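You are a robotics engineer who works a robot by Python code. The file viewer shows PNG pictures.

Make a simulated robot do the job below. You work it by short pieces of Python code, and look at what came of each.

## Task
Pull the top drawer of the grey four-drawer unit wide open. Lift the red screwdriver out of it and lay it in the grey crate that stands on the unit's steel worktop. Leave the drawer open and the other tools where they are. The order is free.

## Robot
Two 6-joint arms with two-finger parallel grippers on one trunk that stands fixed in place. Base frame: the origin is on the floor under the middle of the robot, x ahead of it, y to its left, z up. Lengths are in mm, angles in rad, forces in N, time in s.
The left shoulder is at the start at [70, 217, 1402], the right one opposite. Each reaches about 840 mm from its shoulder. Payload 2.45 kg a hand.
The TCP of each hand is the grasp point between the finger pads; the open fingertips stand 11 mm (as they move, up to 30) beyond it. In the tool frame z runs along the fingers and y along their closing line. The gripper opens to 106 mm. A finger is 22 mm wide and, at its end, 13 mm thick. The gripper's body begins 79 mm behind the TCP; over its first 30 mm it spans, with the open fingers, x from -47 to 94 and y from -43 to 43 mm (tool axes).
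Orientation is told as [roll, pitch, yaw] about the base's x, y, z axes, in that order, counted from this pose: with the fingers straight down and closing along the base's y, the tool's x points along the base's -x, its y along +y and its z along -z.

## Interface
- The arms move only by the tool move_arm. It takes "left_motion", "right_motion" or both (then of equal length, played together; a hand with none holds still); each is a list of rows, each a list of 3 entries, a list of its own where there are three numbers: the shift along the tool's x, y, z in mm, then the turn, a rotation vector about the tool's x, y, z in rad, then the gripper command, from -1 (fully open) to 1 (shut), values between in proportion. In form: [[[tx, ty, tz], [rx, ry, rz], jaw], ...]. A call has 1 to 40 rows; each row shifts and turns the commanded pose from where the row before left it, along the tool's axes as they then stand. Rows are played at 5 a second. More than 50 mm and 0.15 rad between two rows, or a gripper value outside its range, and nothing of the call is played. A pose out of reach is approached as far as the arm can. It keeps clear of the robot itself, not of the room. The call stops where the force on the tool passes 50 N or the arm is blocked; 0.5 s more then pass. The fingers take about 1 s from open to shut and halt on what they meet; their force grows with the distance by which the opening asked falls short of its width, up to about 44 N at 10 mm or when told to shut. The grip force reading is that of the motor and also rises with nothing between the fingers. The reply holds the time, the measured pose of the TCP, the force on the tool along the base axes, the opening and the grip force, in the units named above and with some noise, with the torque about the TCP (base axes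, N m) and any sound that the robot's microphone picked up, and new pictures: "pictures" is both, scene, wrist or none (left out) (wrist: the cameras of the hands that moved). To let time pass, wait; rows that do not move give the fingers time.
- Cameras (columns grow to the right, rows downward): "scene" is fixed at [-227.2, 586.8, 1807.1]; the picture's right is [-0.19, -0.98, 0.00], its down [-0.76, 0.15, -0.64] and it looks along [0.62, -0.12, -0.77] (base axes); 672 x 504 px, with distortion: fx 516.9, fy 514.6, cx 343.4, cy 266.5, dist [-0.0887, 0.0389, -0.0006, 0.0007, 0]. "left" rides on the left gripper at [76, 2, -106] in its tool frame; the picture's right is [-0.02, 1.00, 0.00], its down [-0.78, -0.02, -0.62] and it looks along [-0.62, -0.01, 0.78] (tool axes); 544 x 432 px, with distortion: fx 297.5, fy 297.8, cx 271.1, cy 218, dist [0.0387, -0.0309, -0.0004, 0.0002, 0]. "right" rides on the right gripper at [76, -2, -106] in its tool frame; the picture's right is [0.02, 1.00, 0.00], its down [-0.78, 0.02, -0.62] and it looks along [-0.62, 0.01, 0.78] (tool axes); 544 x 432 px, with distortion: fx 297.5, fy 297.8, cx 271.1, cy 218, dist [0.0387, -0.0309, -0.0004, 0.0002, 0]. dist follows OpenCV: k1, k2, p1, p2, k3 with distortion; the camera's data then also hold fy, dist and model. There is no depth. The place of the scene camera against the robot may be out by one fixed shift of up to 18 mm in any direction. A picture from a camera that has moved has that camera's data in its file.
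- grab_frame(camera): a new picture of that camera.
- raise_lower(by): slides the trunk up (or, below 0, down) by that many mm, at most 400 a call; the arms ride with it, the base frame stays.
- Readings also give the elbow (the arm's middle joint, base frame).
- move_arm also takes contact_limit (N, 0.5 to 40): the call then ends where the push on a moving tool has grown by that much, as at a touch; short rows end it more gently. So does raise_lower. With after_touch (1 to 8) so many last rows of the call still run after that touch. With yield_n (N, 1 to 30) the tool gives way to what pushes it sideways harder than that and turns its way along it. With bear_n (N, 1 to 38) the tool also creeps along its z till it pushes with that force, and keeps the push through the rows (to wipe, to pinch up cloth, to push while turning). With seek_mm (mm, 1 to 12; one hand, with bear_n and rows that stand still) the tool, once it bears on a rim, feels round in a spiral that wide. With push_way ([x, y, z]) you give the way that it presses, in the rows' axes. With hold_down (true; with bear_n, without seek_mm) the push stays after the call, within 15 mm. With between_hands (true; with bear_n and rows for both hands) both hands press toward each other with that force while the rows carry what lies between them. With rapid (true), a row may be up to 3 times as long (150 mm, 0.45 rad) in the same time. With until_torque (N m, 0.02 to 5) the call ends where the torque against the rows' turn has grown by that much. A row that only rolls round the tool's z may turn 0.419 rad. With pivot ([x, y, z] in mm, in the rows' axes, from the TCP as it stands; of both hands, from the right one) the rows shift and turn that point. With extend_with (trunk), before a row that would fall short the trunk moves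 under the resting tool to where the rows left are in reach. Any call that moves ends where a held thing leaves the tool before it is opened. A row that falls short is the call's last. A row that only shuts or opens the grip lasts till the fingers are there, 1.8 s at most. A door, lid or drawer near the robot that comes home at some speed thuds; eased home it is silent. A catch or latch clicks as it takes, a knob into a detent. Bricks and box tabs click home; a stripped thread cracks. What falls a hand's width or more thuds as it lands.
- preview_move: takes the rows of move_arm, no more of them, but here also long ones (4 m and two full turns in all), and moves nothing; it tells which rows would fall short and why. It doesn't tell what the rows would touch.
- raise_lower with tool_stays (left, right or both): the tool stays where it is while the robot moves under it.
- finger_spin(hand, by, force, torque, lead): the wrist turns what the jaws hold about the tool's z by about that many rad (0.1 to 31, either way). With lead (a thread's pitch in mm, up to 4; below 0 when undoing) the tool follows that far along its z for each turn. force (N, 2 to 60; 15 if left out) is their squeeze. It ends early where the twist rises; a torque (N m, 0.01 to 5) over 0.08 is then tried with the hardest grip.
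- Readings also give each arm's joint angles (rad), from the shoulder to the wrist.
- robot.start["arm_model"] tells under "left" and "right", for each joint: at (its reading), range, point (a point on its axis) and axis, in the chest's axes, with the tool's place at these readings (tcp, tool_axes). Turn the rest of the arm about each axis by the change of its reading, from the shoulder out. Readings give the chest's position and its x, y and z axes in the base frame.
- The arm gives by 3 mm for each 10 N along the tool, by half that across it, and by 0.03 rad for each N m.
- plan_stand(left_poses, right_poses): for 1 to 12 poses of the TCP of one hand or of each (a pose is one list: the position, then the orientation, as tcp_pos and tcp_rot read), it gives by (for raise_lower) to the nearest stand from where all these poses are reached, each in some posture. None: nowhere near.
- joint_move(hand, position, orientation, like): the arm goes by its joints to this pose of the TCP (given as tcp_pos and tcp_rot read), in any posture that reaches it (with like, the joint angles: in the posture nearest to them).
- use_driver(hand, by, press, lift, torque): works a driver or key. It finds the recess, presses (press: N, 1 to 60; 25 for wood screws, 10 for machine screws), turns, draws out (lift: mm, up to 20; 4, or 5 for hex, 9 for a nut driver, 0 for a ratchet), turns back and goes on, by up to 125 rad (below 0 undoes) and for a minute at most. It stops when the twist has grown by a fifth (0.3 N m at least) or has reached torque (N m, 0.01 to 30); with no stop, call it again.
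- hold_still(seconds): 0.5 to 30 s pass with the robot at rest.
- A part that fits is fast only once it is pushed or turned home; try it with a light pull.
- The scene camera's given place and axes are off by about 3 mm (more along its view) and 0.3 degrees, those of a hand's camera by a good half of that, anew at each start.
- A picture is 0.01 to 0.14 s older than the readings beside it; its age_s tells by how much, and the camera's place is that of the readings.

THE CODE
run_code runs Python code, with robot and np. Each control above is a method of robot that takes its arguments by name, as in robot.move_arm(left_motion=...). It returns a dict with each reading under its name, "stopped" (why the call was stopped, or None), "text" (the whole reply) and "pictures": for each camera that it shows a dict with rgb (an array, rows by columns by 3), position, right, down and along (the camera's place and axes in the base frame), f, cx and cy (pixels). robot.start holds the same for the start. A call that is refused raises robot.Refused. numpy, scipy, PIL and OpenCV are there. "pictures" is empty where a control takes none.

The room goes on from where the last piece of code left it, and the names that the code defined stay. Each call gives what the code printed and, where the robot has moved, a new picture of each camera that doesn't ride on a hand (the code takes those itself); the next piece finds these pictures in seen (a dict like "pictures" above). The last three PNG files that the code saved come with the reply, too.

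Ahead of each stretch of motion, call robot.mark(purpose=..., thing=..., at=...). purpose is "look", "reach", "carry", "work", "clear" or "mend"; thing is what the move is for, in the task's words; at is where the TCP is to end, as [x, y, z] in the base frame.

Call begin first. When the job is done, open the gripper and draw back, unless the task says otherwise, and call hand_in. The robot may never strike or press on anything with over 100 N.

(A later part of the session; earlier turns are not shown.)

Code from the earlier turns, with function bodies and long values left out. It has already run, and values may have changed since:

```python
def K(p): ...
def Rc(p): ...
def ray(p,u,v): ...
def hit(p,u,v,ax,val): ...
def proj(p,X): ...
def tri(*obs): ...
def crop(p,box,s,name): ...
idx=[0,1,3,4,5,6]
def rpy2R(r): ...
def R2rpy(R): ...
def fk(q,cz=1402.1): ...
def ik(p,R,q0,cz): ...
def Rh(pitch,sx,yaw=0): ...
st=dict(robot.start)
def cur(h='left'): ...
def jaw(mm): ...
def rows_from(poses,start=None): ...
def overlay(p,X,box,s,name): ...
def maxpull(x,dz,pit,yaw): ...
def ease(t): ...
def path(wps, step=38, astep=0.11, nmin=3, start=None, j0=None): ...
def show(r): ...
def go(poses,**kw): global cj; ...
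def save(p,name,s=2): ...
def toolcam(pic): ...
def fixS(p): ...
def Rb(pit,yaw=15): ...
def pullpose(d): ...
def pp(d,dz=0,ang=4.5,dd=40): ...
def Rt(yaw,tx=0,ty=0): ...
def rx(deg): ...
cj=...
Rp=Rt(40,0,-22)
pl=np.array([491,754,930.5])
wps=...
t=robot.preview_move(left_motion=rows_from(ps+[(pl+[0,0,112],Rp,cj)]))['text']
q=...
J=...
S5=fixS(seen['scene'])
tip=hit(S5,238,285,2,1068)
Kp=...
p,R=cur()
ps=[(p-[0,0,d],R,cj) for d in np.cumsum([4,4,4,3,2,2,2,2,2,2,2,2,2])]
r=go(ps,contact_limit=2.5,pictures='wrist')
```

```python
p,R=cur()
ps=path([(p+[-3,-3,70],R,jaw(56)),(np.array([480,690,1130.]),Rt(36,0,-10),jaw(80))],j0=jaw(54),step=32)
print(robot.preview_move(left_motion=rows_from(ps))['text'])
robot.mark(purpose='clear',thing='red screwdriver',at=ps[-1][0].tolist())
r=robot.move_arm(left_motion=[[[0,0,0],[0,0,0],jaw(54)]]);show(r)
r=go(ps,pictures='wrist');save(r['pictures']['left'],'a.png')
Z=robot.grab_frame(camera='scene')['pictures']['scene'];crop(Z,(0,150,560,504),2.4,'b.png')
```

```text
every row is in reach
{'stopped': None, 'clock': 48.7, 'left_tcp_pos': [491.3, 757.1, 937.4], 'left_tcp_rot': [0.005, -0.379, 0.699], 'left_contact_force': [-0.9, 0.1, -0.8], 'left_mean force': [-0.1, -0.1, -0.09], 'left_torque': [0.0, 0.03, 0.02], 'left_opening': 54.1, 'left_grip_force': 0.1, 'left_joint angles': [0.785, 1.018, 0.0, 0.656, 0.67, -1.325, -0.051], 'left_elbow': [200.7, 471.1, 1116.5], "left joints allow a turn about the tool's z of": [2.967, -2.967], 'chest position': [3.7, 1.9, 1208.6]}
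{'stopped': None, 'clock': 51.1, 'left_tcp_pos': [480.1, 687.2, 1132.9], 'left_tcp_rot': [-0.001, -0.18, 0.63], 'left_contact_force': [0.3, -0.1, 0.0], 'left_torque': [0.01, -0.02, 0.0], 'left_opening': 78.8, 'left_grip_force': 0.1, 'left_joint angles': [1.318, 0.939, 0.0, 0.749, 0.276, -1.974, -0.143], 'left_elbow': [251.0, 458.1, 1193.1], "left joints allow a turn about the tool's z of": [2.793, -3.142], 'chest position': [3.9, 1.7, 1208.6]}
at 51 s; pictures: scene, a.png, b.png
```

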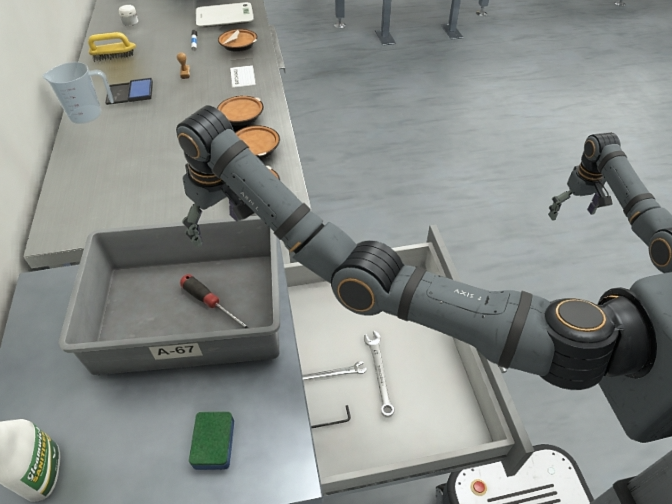

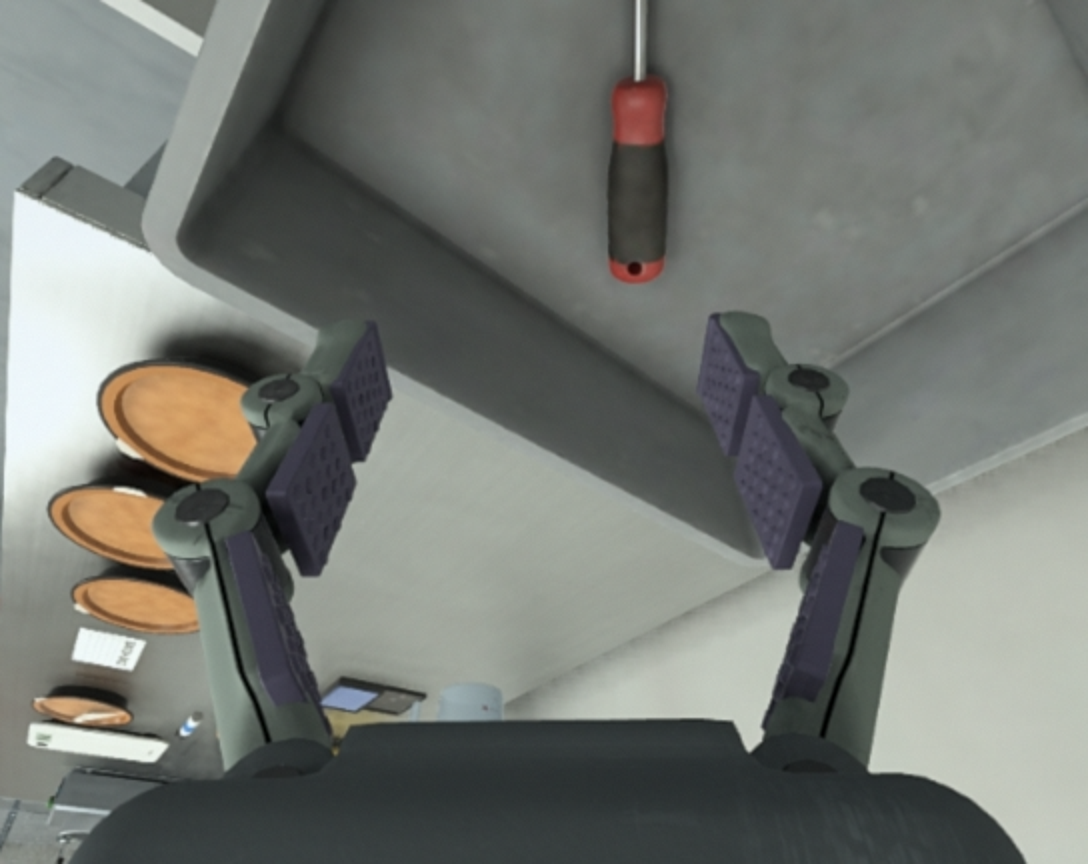

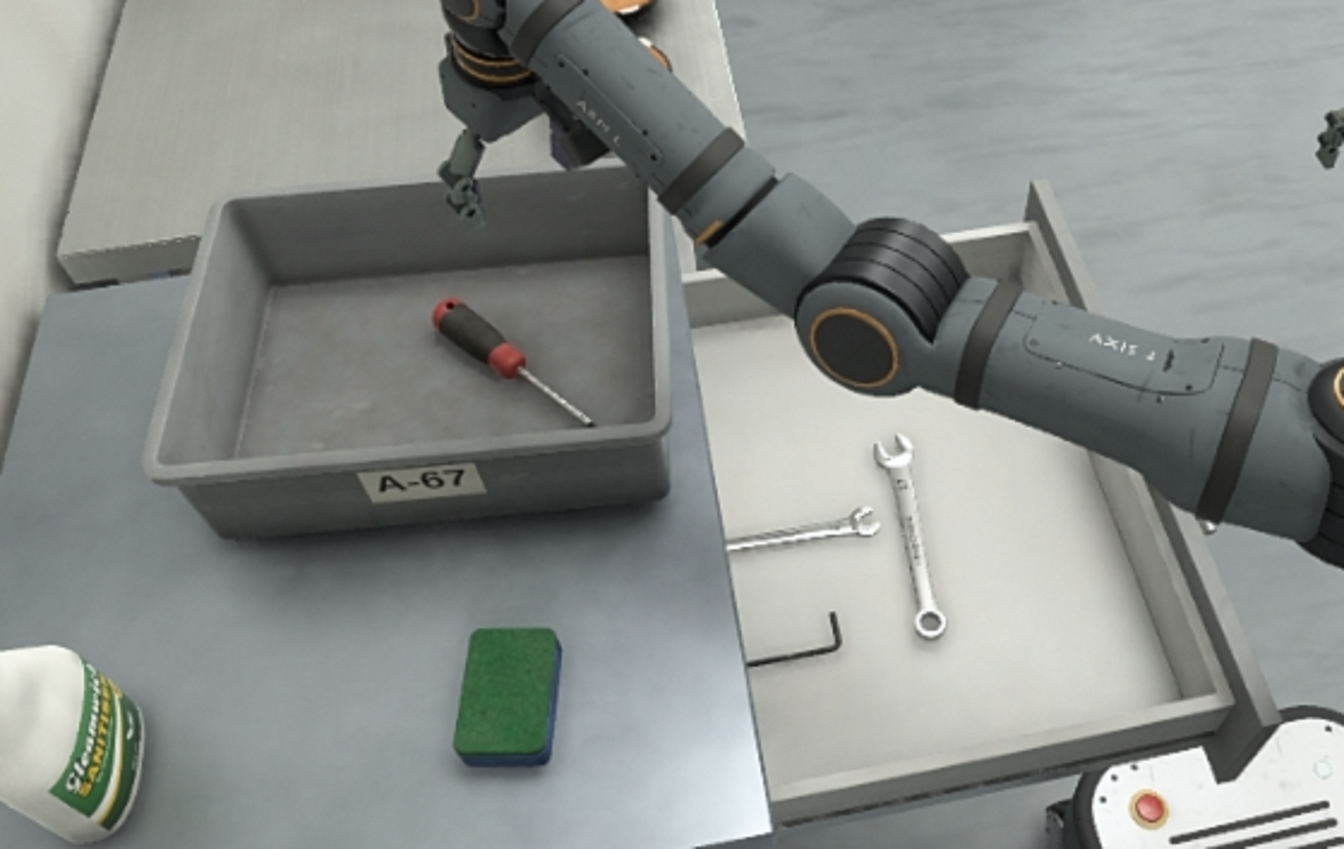

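Request:
hand_in()

```text
Handed in.
```

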